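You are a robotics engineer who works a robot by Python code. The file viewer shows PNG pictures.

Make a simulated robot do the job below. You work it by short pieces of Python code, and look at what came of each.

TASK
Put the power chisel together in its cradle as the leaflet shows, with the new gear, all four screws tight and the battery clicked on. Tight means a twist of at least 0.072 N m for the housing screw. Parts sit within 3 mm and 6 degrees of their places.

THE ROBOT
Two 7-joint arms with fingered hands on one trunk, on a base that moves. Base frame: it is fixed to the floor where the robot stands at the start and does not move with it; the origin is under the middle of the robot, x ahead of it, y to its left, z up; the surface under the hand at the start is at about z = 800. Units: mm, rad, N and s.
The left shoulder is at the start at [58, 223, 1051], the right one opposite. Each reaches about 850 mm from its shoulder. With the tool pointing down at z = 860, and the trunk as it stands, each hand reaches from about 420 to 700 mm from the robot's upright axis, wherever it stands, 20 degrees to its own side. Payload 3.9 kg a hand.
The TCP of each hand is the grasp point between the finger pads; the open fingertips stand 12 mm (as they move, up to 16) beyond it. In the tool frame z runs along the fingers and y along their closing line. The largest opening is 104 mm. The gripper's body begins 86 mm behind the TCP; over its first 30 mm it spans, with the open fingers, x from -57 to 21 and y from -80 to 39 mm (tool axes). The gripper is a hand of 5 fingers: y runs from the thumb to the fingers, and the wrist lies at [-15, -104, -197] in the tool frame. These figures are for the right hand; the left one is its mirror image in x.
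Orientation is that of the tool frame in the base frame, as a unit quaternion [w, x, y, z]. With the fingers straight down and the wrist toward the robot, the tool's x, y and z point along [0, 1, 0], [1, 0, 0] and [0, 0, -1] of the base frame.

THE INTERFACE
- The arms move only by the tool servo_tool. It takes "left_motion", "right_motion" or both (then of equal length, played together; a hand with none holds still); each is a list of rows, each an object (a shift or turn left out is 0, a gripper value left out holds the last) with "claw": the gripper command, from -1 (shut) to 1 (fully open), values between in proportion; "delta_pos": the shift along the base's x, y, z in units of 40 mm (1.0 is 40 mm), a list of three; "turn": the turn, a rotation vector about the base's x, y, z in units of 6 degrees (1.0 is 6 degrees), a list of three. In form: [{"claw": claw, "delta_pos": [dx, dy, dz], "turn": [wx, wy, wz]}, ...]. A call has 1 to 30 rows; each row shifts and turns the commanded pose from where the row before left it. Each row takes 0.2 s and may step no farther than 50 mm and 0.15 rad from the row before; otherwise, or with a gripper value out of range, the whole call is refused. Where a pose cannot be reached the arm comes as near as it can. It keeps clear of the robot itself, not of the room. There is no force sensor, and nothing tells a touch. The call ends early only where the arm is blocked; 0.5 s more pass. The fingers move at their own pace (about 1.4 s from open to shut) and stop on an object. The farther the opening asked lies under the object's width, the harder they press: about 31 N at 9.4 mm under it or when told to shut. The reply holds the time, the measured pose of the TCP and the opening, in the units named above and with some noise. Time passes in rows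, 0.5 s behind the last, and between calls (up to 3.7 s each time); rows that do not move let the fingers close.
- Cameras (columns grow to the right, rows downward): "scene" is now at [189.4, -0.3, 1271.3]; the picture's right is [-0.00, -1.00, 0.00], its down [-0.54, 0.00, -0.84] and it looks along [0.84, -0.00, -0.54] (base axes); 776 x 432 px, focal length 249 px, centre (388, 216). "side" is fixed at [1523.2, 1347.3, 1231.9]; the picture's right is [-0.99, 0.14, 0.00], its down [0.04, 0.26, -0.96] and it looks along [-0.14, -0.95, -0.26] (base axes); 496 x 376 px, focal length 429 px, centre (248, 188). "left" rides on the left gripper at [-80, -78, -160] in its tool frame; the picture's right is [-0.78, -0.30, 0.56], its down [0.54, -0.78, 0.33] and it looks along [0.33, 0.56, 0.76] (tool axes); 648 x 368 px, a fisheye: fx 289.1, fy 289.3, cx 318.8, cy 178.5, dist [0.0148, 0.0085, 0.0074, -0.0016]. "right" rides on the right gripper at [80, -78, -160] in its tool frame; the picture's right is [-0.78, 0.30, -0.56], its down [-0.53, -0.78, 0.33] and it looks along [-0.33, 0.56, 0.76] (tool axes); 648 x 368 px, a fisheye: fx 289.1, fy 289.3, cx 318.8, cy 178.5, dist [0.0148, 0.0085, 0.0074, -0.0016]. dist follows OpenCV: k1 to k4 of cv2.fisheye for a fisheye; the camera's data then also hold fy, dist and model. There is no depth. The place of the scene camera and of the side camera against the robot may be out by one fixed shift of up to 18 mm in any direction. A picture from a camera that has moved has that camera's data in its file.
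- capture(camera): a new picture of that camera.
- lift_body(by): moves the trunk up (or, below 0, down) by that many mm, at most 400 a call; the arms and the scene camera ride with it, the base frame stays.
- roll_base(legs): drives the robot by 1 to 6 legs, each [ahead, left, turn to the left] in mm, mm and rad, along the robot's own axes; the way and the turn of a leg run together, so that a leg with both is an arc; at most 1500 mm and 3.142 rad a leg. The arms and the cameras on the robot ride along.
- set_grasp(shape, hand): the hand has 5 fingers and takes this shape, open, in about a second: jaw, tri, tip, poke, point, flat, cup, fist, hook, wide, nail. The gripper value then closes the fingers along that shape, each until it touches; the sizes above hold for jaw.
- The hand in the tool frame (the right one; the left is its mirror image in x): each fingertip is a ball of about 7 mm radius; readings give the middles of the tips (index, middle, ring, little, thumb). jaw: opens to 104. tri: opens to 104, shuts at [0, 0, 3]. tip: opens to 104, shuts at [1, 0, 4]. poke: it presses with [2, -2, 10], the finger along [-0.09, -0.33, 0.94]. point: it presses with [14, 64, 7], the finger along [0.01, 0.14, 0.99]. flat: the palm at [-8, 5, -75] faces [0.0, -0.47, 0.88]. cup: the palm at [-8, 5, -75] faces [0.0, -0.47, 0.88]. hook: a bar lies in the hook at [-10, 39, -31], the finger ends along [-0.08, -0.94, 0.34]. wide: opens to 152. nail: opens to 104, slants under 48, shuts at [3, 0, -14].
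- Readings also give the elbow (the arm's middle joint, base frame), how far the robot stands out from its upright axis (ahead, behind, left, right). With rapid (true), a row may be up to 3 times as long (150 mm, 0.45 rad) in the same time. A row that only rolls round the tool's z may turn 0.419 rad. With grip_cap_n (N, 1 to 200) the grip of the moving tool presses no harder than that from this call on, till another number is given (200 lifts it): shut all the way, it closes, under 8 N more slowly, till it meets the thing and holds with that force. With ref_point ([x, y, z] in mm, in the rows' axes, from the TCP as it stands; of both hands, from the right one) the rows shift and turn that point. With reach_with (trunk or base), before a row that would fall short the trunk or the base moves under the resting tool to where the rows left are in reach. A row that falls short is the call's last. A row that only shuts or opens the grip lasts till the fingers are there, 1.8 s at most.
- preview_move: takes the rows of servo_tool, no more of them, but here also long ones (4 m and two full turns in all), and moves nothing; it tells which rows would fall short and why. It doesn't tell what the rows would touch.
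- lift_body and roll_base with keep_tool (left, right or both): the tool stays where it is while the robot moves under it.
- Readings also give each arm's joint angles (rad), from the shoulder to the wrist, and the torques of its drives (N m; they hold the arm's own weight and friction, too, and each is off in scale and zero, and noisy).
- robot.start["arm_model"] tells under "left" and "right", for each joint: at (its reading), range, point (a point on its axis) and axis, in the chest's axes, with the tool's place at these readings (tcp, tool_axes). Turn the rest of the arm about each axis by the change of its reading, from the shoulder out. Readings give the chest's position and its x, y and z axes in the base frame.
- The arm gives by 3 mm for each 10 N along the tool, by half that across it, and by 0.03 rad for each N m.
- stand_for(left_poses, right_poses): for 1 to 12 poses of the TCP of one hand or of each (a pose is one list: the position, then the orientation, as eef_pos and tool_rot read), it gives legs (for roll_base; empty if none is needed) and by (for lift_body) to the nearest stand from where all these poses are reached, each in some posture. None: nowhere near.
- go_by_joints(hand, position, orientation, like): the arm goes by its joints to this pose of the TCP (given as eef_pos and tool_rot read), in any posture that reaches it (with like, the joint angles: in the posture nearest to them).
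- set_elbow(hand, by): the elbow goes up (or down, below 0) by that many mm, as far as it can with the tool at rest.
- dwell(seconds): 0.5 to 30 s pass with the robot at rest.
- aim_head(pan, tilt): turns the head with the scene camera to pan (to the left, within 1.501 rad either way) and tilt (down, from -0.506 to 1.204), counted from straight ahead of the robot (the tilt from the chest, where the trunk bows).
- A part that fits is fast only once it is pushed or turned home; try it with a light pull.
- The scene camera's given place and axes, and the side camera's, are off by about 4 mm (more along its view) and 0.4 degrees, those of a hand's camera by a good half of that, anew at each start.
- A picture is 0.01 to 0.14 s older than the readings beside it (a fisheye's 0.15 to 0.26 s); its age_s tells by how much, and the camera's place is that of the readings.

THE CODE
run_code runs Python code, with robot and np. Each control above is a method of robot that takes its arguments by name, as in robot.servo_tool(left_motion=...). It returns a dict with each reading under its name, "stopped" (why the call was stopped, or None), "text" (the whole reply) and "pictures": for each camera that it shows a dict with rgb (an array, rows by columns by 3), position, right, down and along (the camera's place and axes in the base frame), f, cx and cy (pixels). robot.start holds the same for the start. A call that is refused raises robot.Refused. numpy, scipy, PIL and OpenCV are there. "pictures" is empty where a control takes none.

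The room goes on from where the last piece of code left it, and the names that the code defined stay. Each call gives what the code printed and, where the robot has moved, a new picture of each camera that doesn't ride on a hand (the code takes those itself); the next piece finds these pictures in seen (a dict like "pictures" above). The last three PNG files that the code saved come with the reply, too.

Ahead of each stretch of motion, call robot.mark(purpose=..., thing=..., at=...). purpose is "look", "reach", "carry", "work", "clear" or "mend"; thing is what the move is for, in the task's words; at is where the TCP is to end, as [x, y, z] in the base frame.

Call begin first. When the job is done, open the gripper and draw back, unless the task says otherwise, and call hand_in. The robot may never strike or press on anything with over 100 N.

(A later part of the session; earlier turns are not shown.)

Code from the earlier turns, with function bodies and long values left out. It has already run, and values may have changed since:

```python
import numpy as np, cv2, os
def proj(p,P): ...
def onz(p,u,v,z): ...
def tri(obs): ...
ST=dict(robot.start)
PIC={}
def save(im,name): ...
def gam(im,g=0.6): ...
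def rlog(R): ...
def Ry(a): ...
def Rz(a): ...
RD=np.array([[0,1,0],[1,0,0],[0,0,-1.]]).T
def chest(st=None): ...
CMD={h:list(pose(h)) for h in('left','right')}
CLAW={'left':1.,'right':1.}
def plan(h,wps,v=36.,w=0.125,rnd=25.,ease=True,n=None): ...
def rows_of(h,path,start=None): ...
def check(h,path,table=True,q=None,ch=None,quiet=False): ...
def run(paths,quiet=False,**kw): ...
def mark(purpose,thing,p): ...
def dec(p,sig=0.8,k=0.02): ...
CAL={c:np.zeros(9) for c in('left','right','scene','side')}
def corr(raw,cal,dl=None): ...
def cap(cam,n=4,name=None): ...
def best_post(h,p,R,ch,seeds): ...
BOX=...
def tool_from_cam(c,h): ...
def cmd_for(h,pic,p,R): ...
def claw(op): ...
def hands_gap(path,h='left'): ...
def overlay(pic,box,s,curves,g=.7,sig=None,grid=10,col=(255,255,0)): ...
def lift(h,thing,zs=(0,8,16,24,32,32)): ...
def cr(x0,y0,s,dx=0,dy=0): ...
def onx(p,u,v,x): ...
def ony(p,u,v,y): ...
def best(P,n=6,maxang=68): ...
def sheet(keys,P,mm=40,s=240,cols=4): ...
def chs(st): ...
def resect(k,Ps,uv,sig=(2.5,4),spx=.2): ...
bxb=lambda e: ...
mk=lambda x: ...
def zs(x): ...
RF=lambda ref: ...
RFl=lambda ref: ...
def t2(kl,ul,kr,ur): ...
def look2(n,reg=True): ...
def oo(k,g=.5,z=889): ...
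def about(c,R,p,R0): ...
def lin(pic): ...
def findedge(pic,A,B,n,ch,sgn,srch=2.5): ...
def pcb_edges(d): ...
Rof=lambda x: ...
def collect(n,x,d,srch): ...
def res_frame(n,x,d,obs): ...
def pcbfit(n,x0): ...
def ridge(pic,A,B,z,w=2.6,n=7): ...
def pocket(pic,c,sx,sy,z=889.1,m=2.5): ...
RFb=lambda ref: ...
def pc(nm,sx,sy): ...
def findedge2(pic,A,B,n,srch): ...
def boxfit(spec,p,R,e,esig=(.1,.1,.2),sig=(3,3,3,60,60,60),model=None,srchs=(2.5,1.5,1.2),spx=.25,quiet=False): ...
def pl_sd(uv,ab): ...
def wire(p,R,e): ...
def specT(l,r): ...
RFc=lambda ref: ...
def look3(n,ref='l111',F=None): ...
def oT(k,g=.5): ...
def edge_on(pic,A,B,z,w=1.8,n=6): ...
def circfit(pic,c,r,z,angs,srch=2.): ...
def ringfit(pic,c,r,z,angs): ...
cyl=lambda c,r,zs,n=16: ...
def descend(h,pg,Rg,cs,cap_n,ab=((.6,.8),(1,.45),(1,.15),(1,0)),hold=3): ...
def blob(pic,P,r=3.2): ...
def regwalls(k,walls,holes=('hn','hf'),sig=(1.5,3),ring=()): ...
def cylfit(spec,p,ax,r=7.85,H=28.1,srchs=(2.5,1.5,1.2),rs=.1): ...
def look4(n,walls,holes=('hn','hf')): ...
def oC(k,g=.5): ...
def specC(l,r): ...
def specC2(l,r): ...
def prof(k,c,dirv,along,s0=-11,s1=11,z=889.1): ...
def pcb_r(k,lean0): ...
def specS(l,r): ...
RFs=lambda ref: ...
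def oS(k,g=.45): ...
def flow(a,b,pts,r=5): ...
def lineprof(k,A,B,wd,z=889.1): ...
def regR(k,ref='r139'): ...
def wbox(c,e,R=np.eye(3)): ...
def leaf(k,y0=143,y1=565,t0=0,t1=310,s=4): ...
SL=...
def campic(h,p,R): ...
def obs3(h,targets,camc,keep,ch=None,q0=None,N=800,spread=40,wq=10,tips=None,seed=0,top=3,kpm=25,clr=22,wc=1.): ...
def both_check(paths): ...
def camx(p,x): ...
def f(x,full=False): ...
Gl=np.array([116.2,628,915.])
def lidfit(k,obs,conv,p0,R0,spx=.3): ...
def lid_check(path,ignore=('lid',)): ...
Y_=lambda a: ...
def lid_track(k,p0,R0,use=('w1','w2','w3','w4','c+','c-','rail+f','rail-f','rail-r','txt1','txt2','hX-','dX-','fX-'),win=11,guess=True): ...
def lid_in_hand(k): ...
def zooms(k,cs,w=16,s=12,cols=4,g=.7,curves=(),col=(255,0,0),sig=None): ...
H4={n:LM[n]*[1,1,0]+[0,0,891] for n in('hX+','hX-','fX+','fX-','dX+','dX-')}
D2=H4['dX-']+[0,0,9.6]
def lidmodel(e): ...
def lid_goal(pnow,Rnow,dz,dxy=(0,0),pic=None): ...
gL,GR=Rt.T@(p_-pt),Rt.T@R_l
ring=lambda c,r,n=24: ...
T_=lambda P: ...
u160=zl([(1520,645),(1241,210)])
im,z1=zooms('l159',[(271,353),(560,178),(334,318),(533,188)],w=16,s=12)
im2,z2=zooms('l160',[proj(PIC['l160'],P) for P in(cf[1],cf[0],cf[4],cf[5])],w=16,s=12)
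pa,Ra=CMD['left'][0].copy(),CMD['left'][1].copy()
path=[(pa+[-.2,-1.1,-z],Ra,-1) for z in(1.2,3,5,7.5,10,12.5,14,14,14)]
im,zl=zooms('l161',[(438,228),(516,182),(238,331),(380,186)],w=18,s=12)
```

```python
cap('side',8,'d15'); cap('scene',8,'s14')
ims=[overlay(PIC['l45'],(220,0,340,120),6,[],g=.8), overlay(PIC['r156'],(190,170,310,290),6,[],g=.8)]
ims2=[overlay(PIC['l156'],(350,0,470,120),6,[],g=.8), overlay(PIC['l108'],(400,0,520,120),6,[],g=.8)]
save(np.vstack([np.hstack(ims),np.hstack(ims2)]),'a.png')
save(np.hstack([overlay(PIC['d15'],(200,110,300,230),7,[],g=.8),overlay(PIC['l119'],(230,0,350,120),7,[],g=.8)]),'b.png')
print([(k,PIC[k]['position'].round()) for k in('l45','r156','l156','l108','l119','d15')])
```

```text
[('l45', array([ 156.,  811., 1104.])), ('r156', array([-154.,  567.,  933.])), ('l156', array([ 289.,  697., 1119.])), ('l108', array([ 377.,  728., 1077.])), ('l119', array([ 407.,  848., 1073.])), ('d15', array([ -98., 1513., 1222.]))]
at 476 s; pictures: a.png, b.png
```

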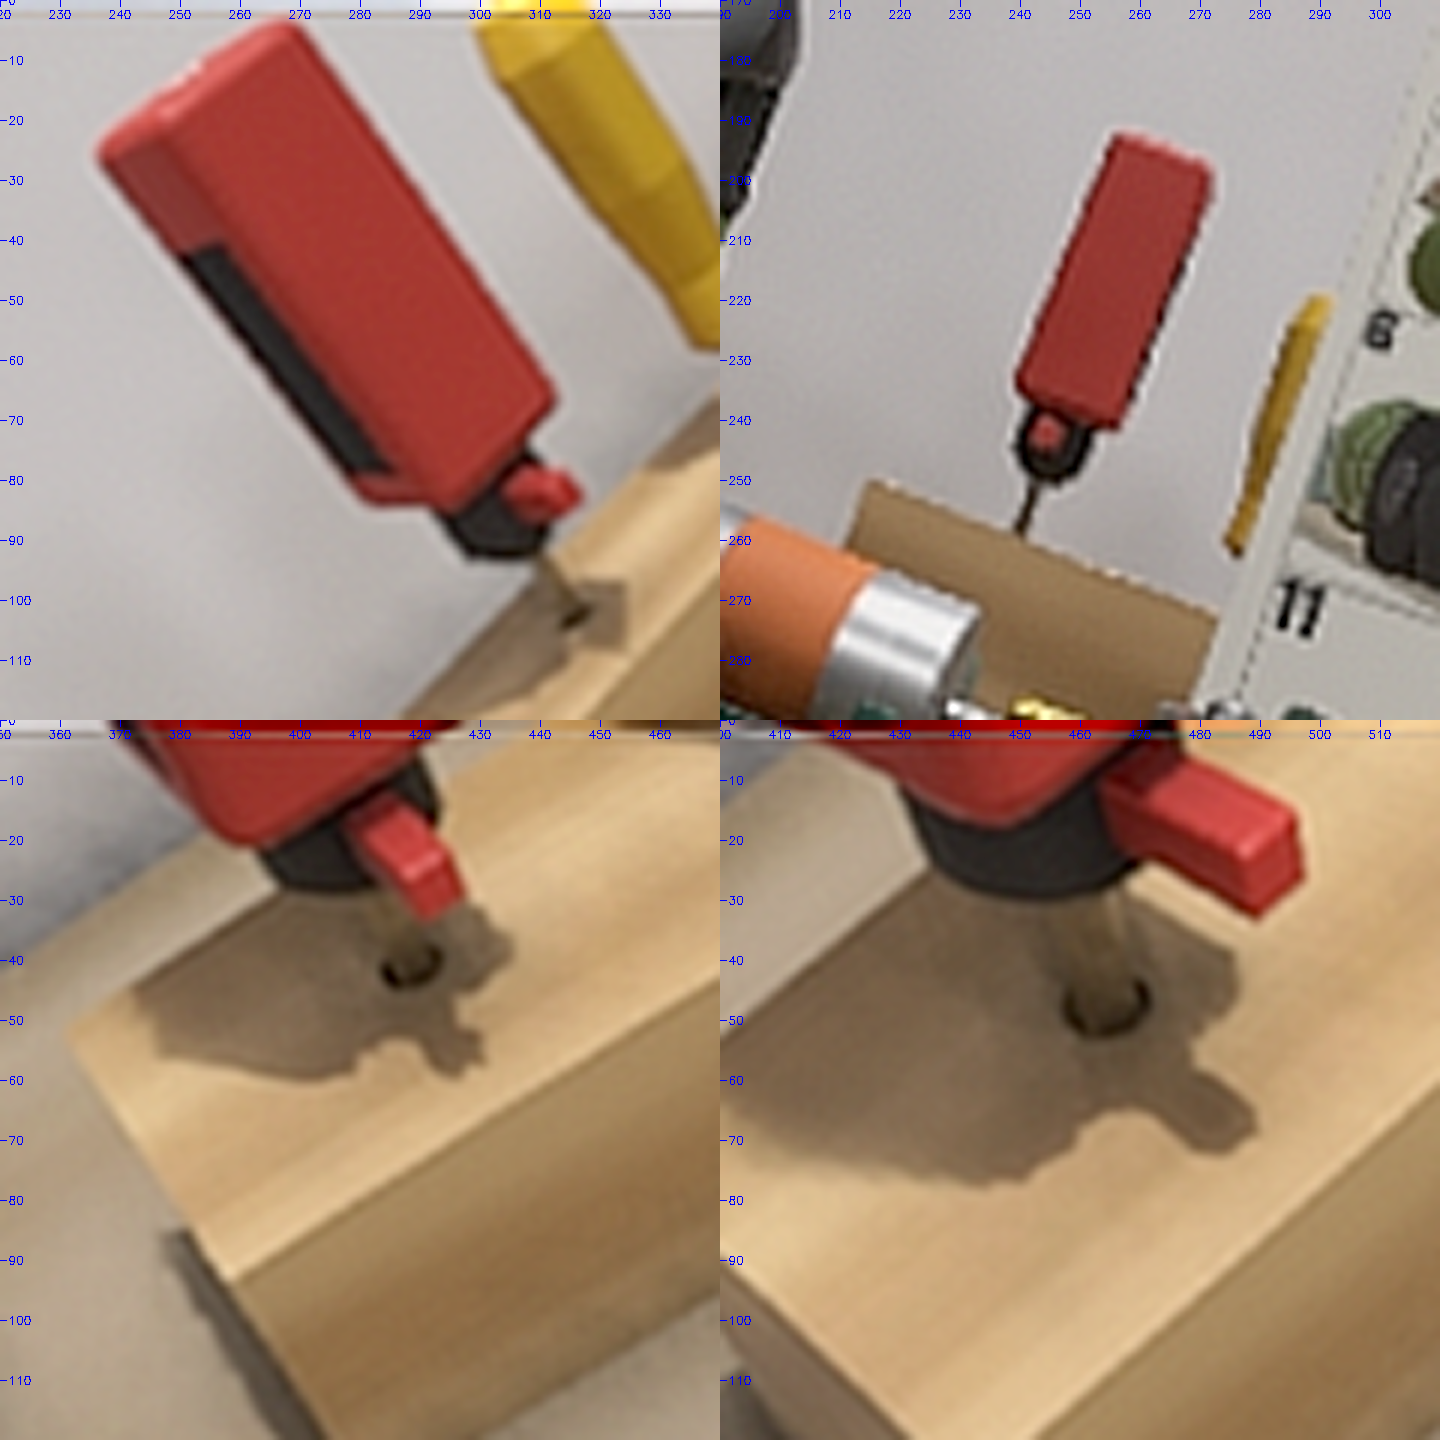

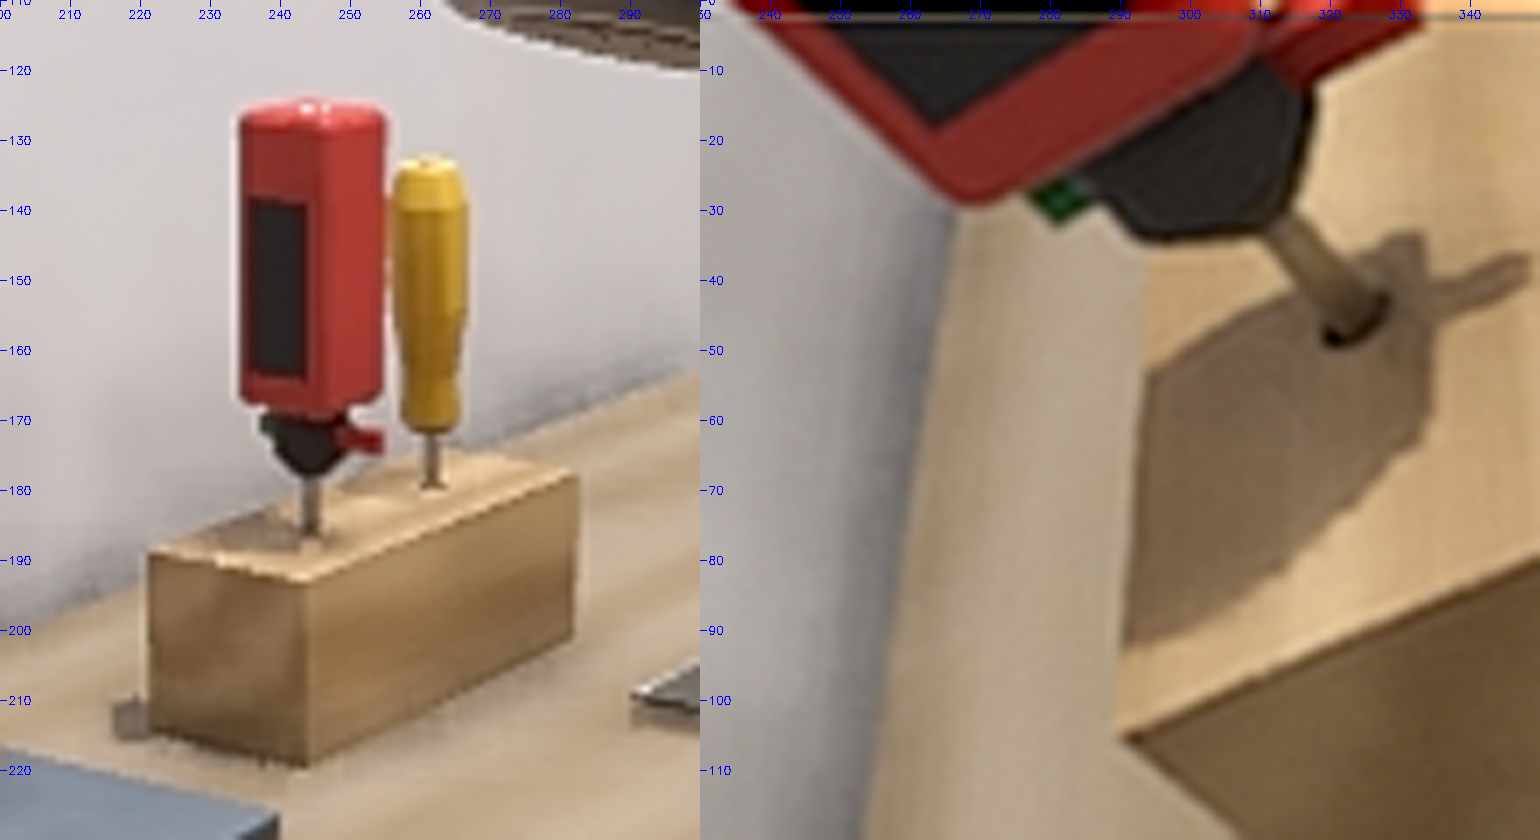

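```python
k45=cr(220,0,6); kr=cr(190,170,6,720); k56=cr(350,0,6,0,720); k08=cr(400,0,6,720,720); kd=cr(200,110,7); k19=cr(230,0,7,700)
def T3(*a): 
    P,r=tri([(PIC[k],*cv([uv])[0]) for k,cv,uv in a]); return P.round(1),np.abs(r).max().round(1)
print('hole',T3(('l45',k45,(574,615)),('l156',k56,(411,962)),('l108',k08,(1105,1003)),('l119',k19,(1357,318)),('d15',kd,(312,535))))
print('lever end',T3(('l45',k45,(553,499)),('l156',k56,(436,895)),('l108',k08,(1272,862)),('r156',kr,(1046,434)),('d15',kd,(375,444))))
print('block corner',T3(('l156',k56,(232,1283)),('l119',k19,(1118,737)),('d15',kd,(306,583)),('r156',kr,(868,480))))
for nm,uv in(('top',(312,112)),('body bottom',(312,405)),('nose bottom',(312,477)),('pad top',(280,200)),('pad bot',(280,375))): print(nm,ony(PIC['d15'],*kd([uv])[0],632))
for uv in((1116,133),(1215,165),(1016,385),(1120,432)): print(onx(PIC['r156'],*kr([uv])[0],493))
print(T3(('l45',k45,(288,15)),('d15',kd,(386,112)),('r156',kr,(1215,165))),T3(('l45',k45,(558,400)),('d15',kd,(383,395)),('r156',kr,(1120,432))),T3(('l45',k45,(97,152)),('d15',kd,(238,122))),T3(('l45',k45,(440,513)),('d15',kd,(322,415)),('r156',kr,(1016,385)),('l156',k56,(240,848)),('l108',k08,(995,826))))
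```

```text
hole (array([496.5, 644.9, 928.9]), np.float64(1.5))
lever end (array([466. , 646.9, 967.3]), np.float64(2.2))
block corner (array([485.8, 701.7, 928.6]), np.float64(46.7))
top [ 504.7  632.  1077.8]
body bottom [505.6 632.  970.9]
nose bottom [505.8 632.  943.7]
pad top [ 519.   632.  1045.1]
pad bot [519.7 632.  980.4]
[ 493.   668.9 1087.4]
[ 493.   628.7 1089.5]
[493.  668.1 983.3]
[493.  625.5 981.2]
(array([ 474.6,  627. , 1082.5]), np.float64(1.3)) (array([479.1, 624.5, 978.7]), np.float64(0.9)) (array([ 517.5,  658.6, 1079.5]), np.float64(2.1)) (array([477.2, 665.1, 980.1]), np.float64(1.4))
at 476 s; pictures: none, as the robot has not moved
```

```python
del BOX['lid']; BOX['works']=([83,468,880],[150,781,929])
def Rdrv(al,yaw): return Rz(yaw)@Ry(-al)@Rz(-90)@RD     # yaw 0: hand points along +X
print(Rdrv(60,0))
HO={'rn':np.array([83.7,692.2]),'rf':np.array([147.5,692.8]),'fn':np.array([89.2,496.3]),'ff':np.array([144.4,496.8])}
SL2=[np.radians(x) for x in([46,57,-45,80,88,-59,-37],[50,63,-44,113,79,-30,-3],[78,37,-90,90,106,-54,-46],[40,40,-40,100,0,30,0],[60,60,-70,100,-90,40,140])]
ch=chest()
for al in(55,):
  for nm,P in(('pick',[496.5,645,1012]),('rack0',[545,794,1015]),('rack3',[544,878,1015]),('rn',[*HO['rn'],1030]),('rf',[*HO['rf'],1030]),('fn',[*HO['fn'],1030]),('ff',[*HO['ff'],1030])):
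    out=[]
    for yaw in((0,) if nm=='pick' else (20,0,-20,-40,-60,-80,-100)):
        s,q=best_post('left',P,Rdrv(al,yaw),ch,SL2)[:2]
        out.append((yaw,round(float(s)),None if q is None else np.degrees(q).round().astype(int).tolist()))
    print(al,nm); [print('   ',o) for o in out]
```

```text
[[ 0.5  0.   0.9]
 [ 0.  -1.   0. ]
 [ 0.9  0.  -0.5]]
55 pick
    (0, 47, [84, 45, -93, 72, 34, -34, -3])
55 rack0
    (20, 56, [55, 53, -48, 81, 20, -53, -12])
    (0, 55, [82, 66, -91, 80, 47, -24, -20])
    (-20, 45, [88, 67, -102, 70, -45, 19, 66])
    (-40, 23, [91, 59, -110, 48, -10, 49, 27])
    (-60, -99, None)
    (-80, -99, None)
    (-100, -99, None)
55 rack3
    (20, 54, [30, 47, -6, 90, 20, -57, -37])
    (0, 58, [25, 50, 2, 86, 51, -50, -70])
    (-20, 48, [84, 77, -96, 73, -37, 25, 55])
    (-40, 26, [85, 70, -98, 51, -18, 55, 27])
    (-60, -99, None)
    (-80, -99, None)
    (-100, -99, None)
55 rn
    (20, 18, [123, -3, -128, 126, 62, -95, 86])
    (0, 6, [94, 22, -108, 138, 25, -109, 50])
    (-20, -99, None)
    (-40, -99, None)
    (-60, 6, [68, 66, -80, 138, -131, 30, 143])
    (-80, 17, [101, 65, -114, 127, 131, -19, -120])
    (-100, 31, [68, 61, -73, 113, 132, -53, -133])
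55 rf
    (20, 18, [117, 12, -128, 126, 49, -96, 75])
    (0, 8, [40, 27, -53, 136, -6, -103, -9])
    (-20, 4, [28, 33, -36, 140, 11, -83, -28])
    (-40, 6, [47, 61, -56, 138, -146, 49, 157])
    (-60, 15, [41, 64, -45, 129, -104, 38, 109])
    (-80, 28, [85, 68, -95, 116, 136, -33, -128])
    (-100, 43, [51, 55, -47, 101, -54, 71, 48])
55 fn
    (20, 15, [93, -8, -104, 78, 36, -100, 44])
    (0, 26, [92, 3, -103, 95, 28, -88, 36])
    (-20, 38, [81, 15, -90, 105, 18, -75, 15])
    (-40, 36, [48, 14, -50, 108, 22, -66, -39])
    (-60, 41, [48, 19, -45, 103, 51, -58, -67])
    (-80, 52, [74, 32, -77, 92, 104, -37, -100])
    (-100, 49, [86, 27, -94, 74, -32, 51, 37])
55 ff
    (20, 20, [93, -3, -104, 78, 35, -94, 41])
    (0, 32, [91, 9, -101, 93, 26, -82, 31])
    (-20, 42, [68, 19, -73, 102, 15, -70, -3])
    (-40, 41, [49, 18, -47, 103, 29, -61, -45])
    (-60, 47, [56, 27, -53, 97, -116, 48, 109])
    (-80, 57, [82, 34, -88, 83, -51, 35, 60])
    (-100, 37, [84, 26, -90, 62, -32, 61, 32])
at 476 s; pictures: none, as the robot has not moved
```

```python
jobs=[('pick',[496.5,645,1012],Rdrv(55,0)),('pick^',[496.5,645,1090],Rdrv(55,0)),('rack0',[545,794,1015],Rdrv(55,-20)),('rack3',[544,878,1015],Rdrv(55,-20)),('rn',[*HO['rn'],1030],Rdrv(55,-62)),('rf',[*HO['rf'],1030],Rdrv(55,-80)),('fn',[*HO['fn'],1030],Rdrv(55,-55)),('ff',[*HO['ff'],1030],Rdrv(55,-85)),
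 ('blade',[458,1053,880],Rz(36)@RD),('blade2',[458,1053,880],Rz(-144)@RD),('nose',[116,415,905],RD),('nose2',[116,415,905],Rz(180)@RD),('bat',[54,885,895],Rz(-90)@RD)]
for st in([-256.3,908.1,-46.1],[-256,980,-46],[-300,960,-46],[-270,1000,-35],[-330,930,-35],[-290,940,-25]):
    ch=chs(st); print(st,[(n,round(float(best_post('left',P,R,ch,SL2+SL[:2])[0]))) for n,P,R in jobs])
```

```text
[-256.3, 908.1, -46.1] [('pick', 47), ('pick^', 49), ('rack0', 44), ('rack3', 48), ('rn', 7), ('rf', 28), ('fn', 39), ('ff', 54), ('blade', 42), ('blade2', -99), ('nose', -99), ('nose2', -99), ('bat', -99)]
[-256, 980, -46] [('pick', 30), ('pick^', 33), ('rack0', 37), ('rack3', 46), ('rn', 17), ('rf', 38), ('fn', 42), ('ff', 33), ('blade', 39), ('blade2', -99), ('nose', -99), ('nose2', -99), ('bat', -99)]
[-300, 960, -46] [('pick', 20), ('pick^', 23), ('rack0', 21), ('rack3', 30), ('rn', 20), ('rf', 44), ('fn', 48), ('ff', 28), ('blade', 44), ('blade2', -99), ('nose', -99), ('nose2', -99), ('bat', 6)]
[-270, 1000, -35] [('pick', -99), ('pick^', -99), ('rack0', 6), ('rack3', 23), ('rn', 32), ('rf', 55), ('fn', 25), ('ff', -99), ('blade', 40), ('blade2', -99), ('nose', -99), ('nose2', -99), ('bat', 13)]
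[-330, 930, -35] [('pick', -99), ('pick^', -99), ('rack0', -99), ('rack3', -99), ('rn', 30), ('rf', 57), ('fn', 39), ('ff', 3), ('blade', 28), ('blade2', -99), ('nose', -99), ('nose2', -99), ('bat', 16)]
[-290, 940, -25] [('pick', -99), ('pick^', -99), ('rack0', -99), ('rack3', -99), ('rn', 34), ('rf', 54), ('fn', 23), ('ff', -99), ('blade', 28), ('blade2', -99), ('nose', -99), ('nose2', -99), ('bat', 17)]
at 476 s; pictures: none, as the robot has not moved
```

```python
pa,Ra=CMD['left'][0].copy(),CMD['left'][1].copy()
Rd=Rdrv(55,0); Pd=np.array([490.5,645,1010.]); Ppre=Pd-Rd[:,2]*62
press=[(pa+[0,0,-z],Ra,-1) for z in(1.5,3,3,1)]
sv=(CMD['left'],CLAW['left']); CMD['left']=[press[-1][0],Ra]; CLAW['left']=claw(62)
rest=plan('left',[(pa+[0,0,50],None,claw(66),22),([230,710,1030],Rdrv(20,-50),claw(70)),([350,690,1060],Rdrv(48,-8),claw(74)),(Ppre,Rd,claw(74),26)])
CMD['left'],CLAW['left']=sv
rest+=[rest[-1]]*3
path=[(pa,Ra,claw(62))]+rest
check('left',path); print(hands_gap(path),len(path)); r=robot.preview_move(left_motion=rows_of('left',path)); print(r['text'][:100])
```

```text
left 26 rows; ik err 0.0 q [  99.   47. -111.   87.   31.  -41.   13.] {'leaf': (44.0, 7, 21), 'tools': (27.0, 12, 22), 'cradle': (11.0, 0, 0), 'works': (-8.0, 0, 0), 'btn': (34.0, 0, 0), 'table': (43.0, 0, 0)}
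33 26
every row is in reach
left fingertips at the last pose, as now bent (base frame): [[1319.0, 309.0, 1
at 476 s; pictures: scene, side
```

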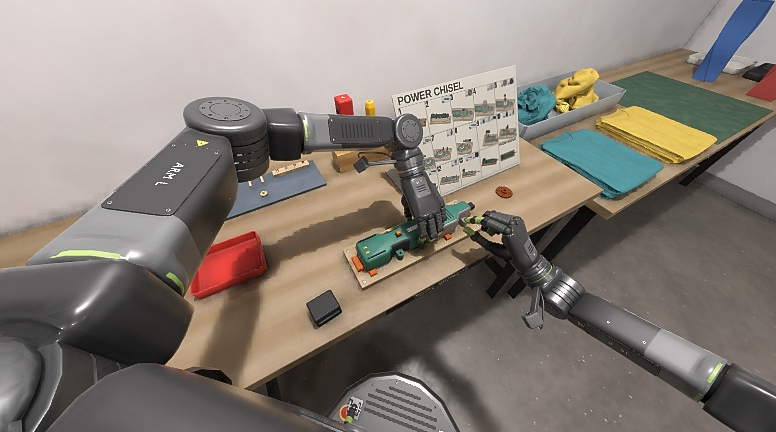

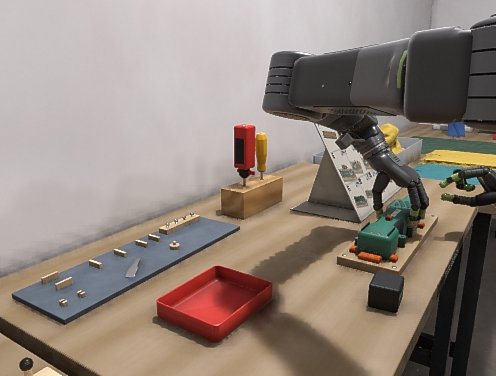

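```python
mark('work','lid',pa-[0,0,3]); run({'left':press})
cap('left',4,'l162')
mark('clear','lid',pa+[0,0,50]); run({'left':[(press[-1][0],Ra,claw(62))]+rest[:3]},grip_cap_n=40)
cap('left',4,'l163'); cap('right',4,'r163')
mark('reach','powered screwdriver',Pd); run({'left':rest[3:]})
cap('left',4,'l164')
save(cv2.resize(gam(dec(PIC['l163'],1.)['rgb'],.8),None,fx=2.5,fy=2.5,interpolation=cv2.INTER_CUBIC),'a.png')
db=wbox(np.array([496.5,645,979]),[39,39,104])
save(overlay(PIC['l164'],(150,0,648,368),3.2,db+[np.linspace([496.5,645,928.5],[496.5,645,951],10)],g=.8),'b.png')
```

```text
left at [114.1 632.1 915.9] rot [  0.5   3.8 177.5] err [ 0.7 -0.2  1. ] [0.01, 0.22, -0.19] open 37.6 q [  87.   24. -103.   71.  130.  -76. -101.] elbow [ 212.  915. 1194.] t 477.3
left at [115.6 634.9 959.6] rot [  0.6   4.8 178.6] err [-0.2  1.  -0.5] [-0.26, 0.4, 0.07] open 65.3 q [  92.   27. -103.   74.  132.  -78.  -98.] elbow [ 215.  925. 1215.] t 479.6
left at [ 441.6  645.1 1045. ] rot [ 42.8 -43.  -82.3] err [ 1.9  0.1 -0.6] [-0.14, -0.05, 0.01] open 72.7 q [ 100.   47. -111.   88.   32.  -41.   13.] elbow [ 241. 1039. 1244.] t 484.5
at 485 s; pictures: scene, side, a.png, b.png
```

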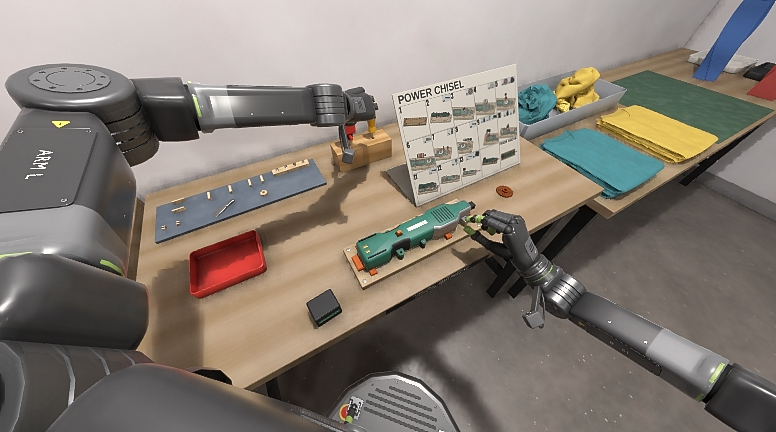

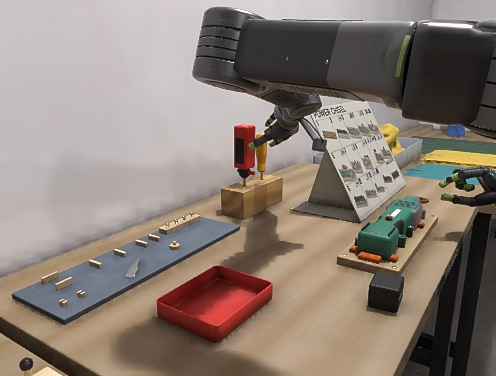

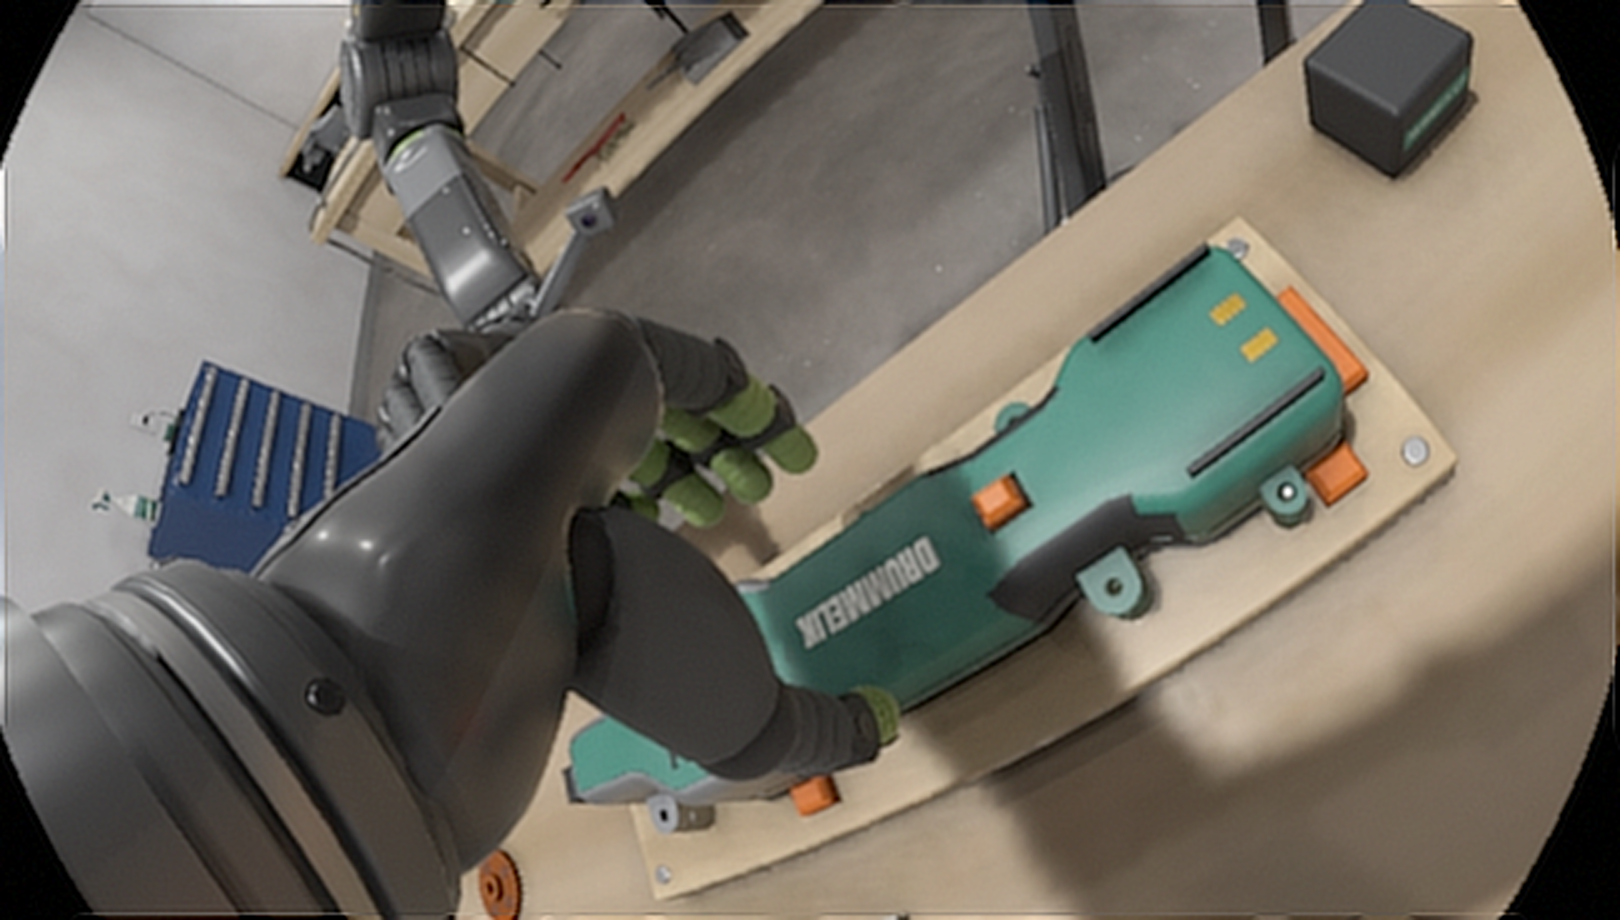

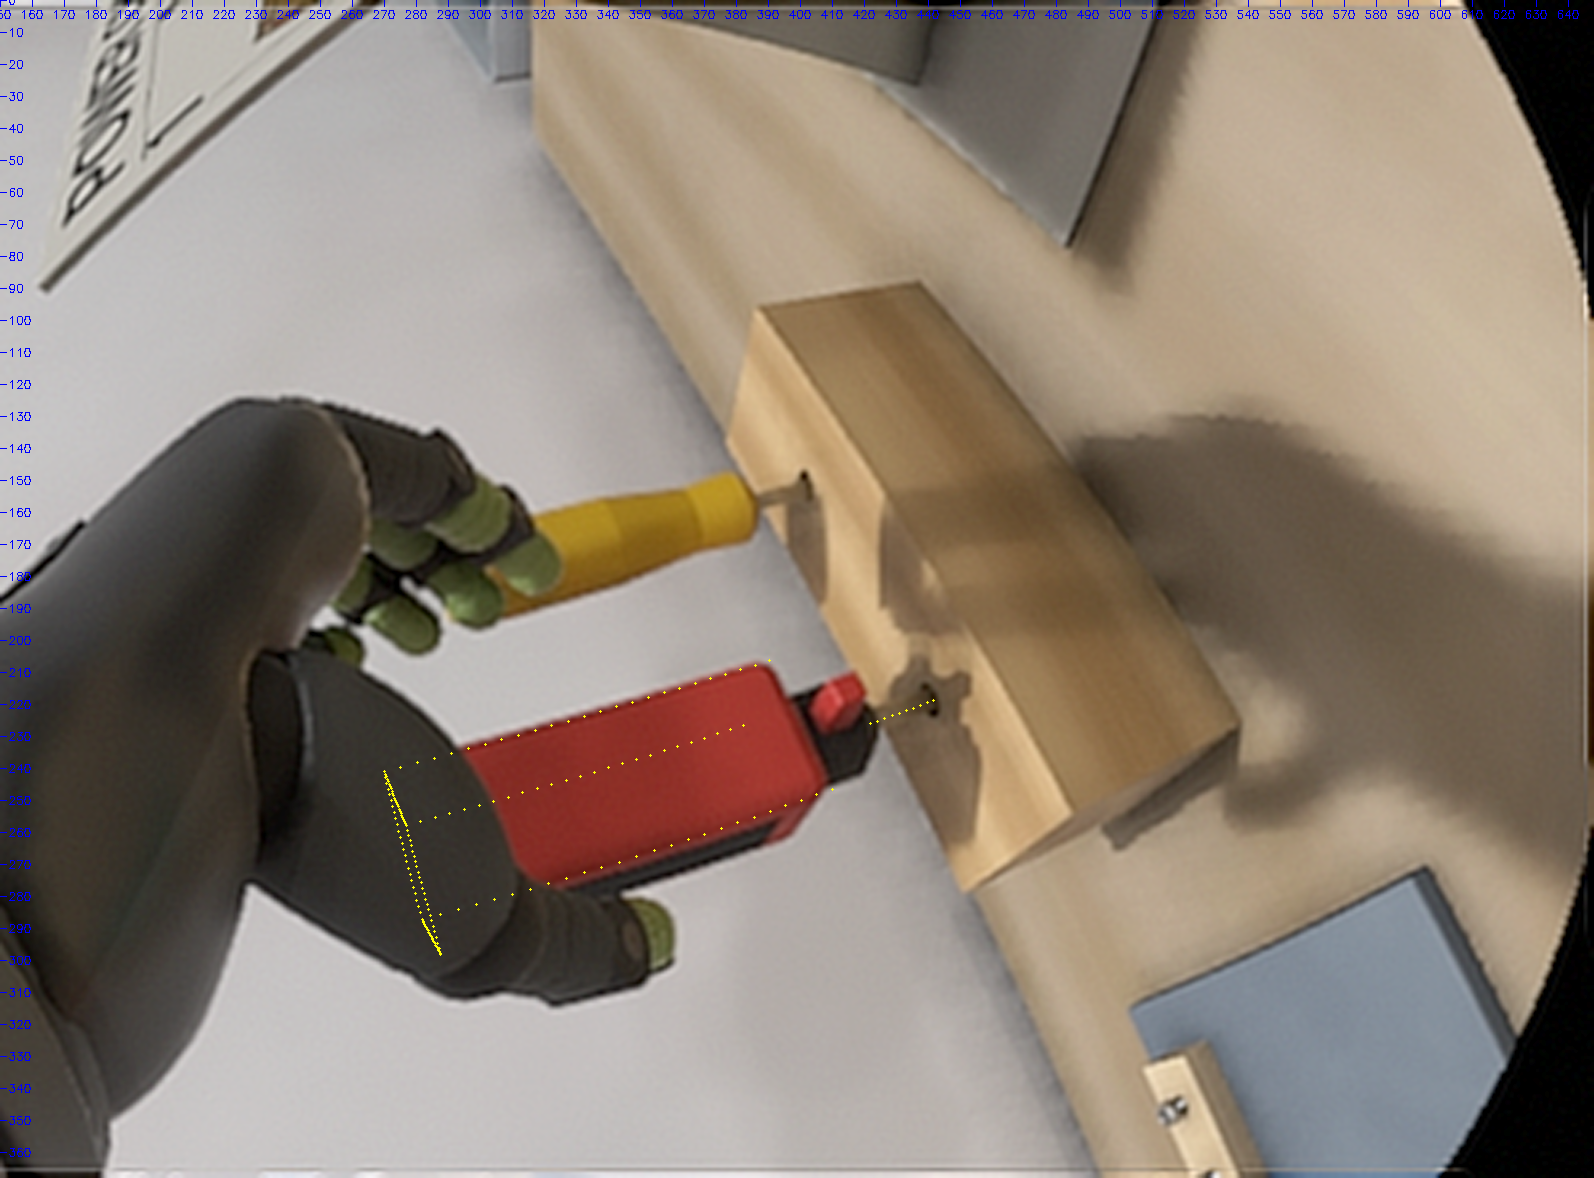

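```python
pg,Rg_=cmd_for('left',PIC['l164'],Pd,Rd); print(pg-Pd)
p0=CMD['left'][0].copy()
mark('reach','powered screwdriver',pg)
run({'left':[(p0+(pg-p0)*a,Rg_,claw(c_)) for a,c_ in((.25,72),(.6,68),(.88,62),(1,56))]},quiet=True)
run({'left':[(pg,Rg_,-1)]*4},grip_cap_n=40); print(ST['left_fingertips'])
cap('left',4,'l165'); cap('side',4,'d16')
save(overlay(PIC['l165'],(200,60,560,330),4.2,db+[np.linspace([496.5,645,928.5],[496.5,645,951],10)],g=.8),'a.png')
save(overlay(PIC['d16'],(200,80,340,230),6,[],g=.8),'b.png')
```

```text
[-2.9  0.6  0.3]
left at [ 487.4  646.2 1009.8] rot [ 43.2 -42.8 -82.5] err [-0.2  0.6 -0.5] [0.39, -0.31, -0.18] open 30.9 q [  95.   44. -111.   76.   32.  -32.   11.] elbow [ 239. 1026. 1226.] t 487.7
[[-4.8, 23.7, 3.6], [10.7, 24.0, 3.4], [28.2, 24.3, -0.2], [42.2, 22.6, -11.4], [-1.8, -26.6, 2.9]]
at 488 s; pictures: scene, side, a.png, b.png
```

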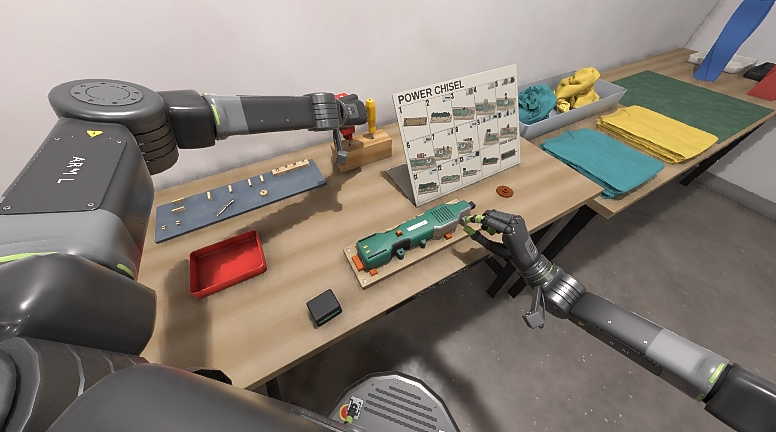

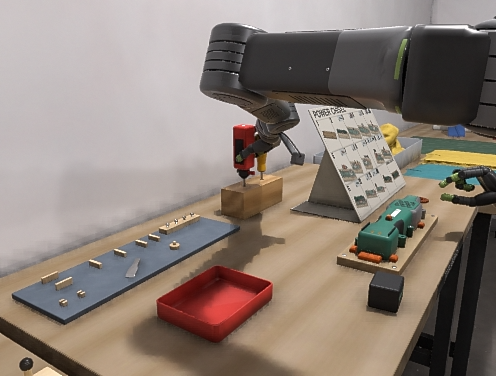

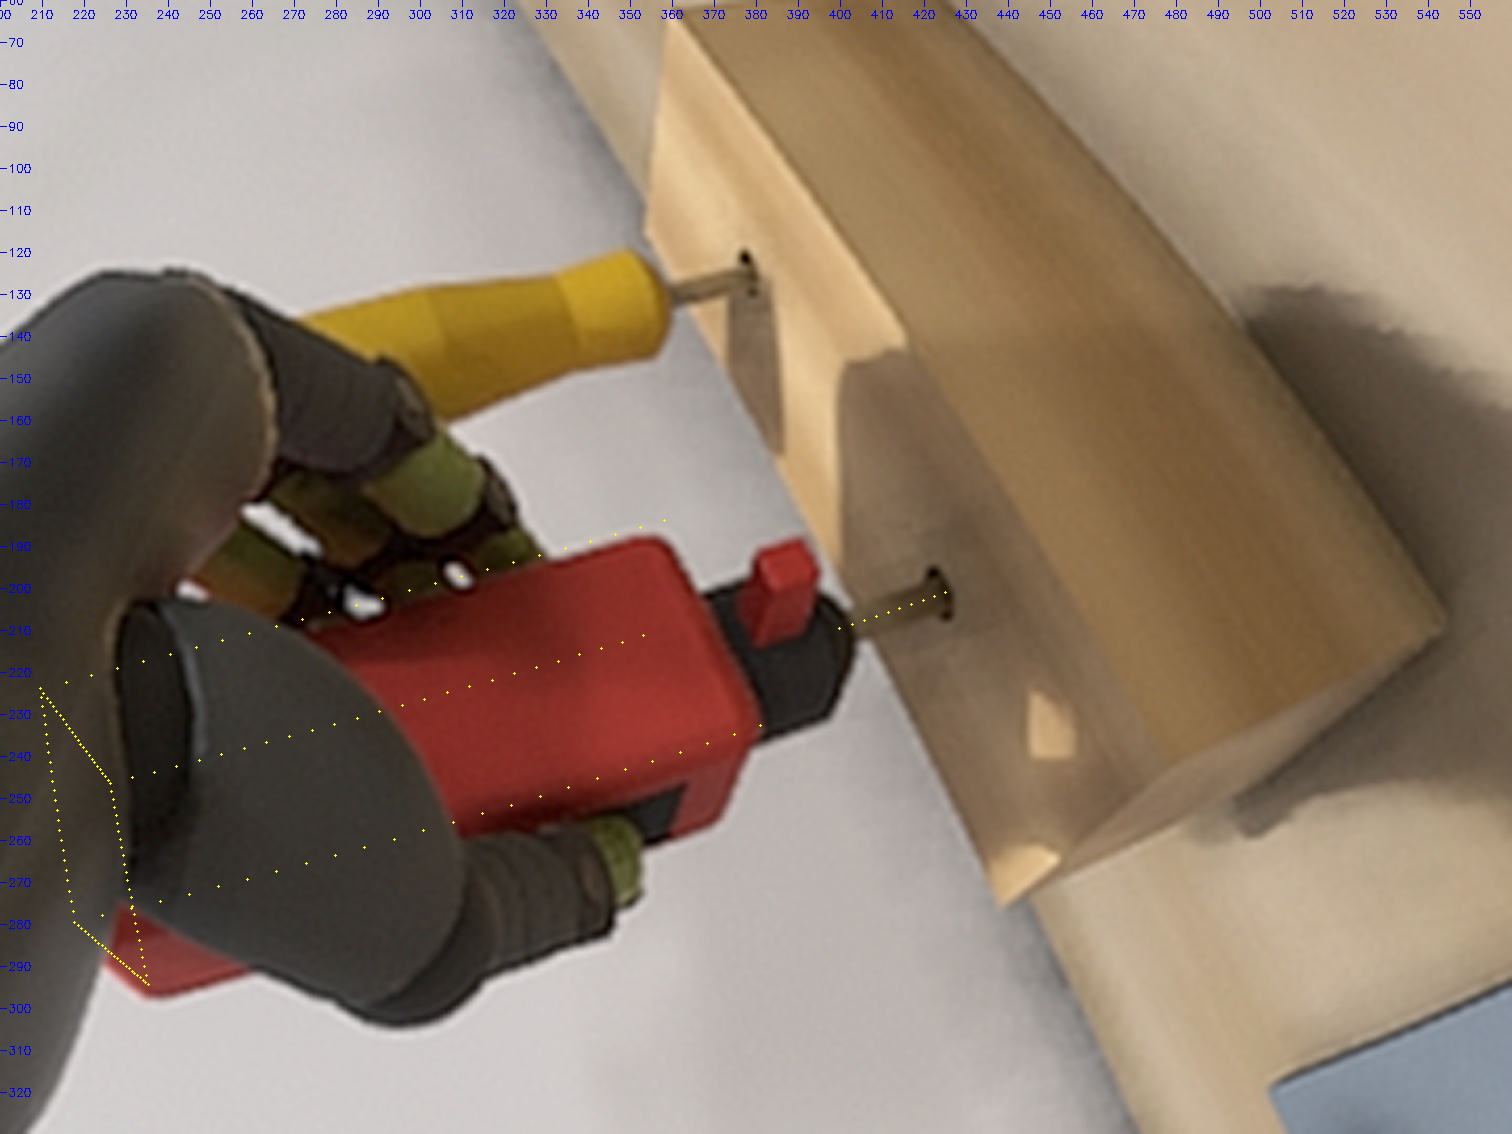

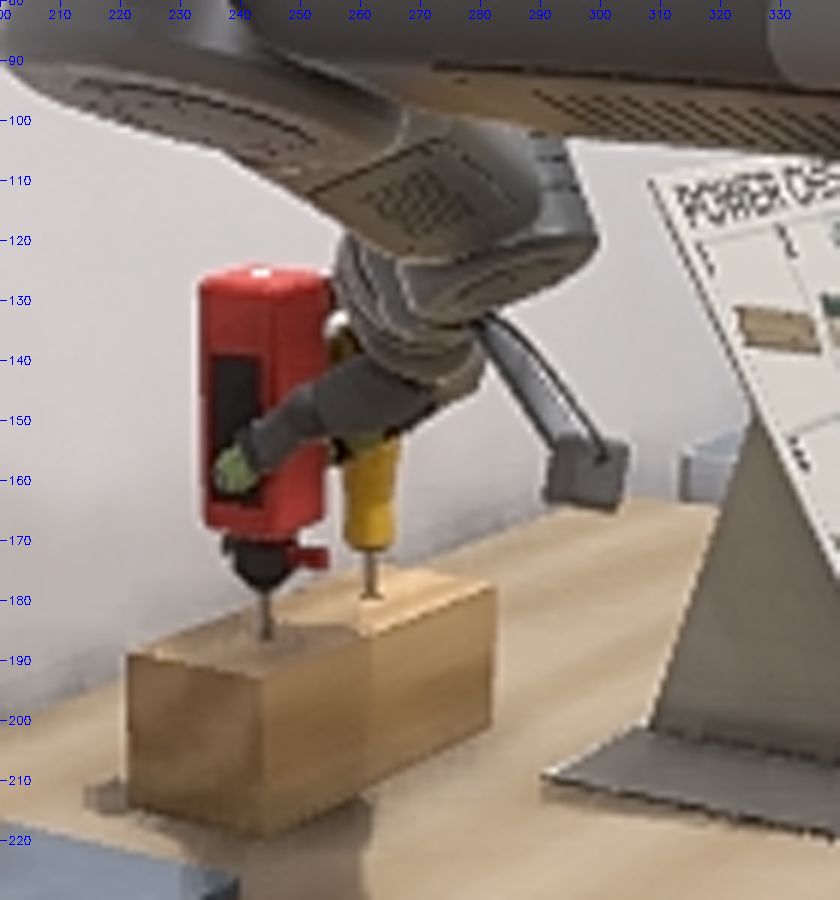

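```python
PUT=(pg.copy(),Rg_.copy())
lift('left','powered screwdriver',zs=(4,14,30,48,64,74,76,76))
cap('left',6,'l166'); cap('side',6,'d17'); cap('right',6,'r166'); cap('scene',6,'s15')
save(overlay(PIC['l166'],(200,60,560,330),4.2,[np.linspace([496.5,645,928.5],[496.5,645,1021],40)],g=.8),'a.png')
save(np.hstack([overlay(PIC['d17'],(210,70,310,220),6,[],g=.8),overlay(PIC['r166'],(215,130,315,280),6,[],g=.8)]),'b.png')
```

```text
left at [ 487.9  646.6 1085.6] rot [ 43.  -43.1 -82.4] err [ 0.3  1.  -0.7] [0.02, -0.34, -0.25] open 29.5 q [ 104.   45. -112.   77.   45.  -34.    1.] elbow [ 237. 1034. 1263.] t 489.7
[[-6.4, 24.4, 3.9], [10.2, 23.5, 4.3], [27.4, 22.1, 0.0], [42.0, 22.9, -12.1], [-1.8, -26.6, 2.9]]
at 490 s; pictures: scene, side, a.png, b.png
```

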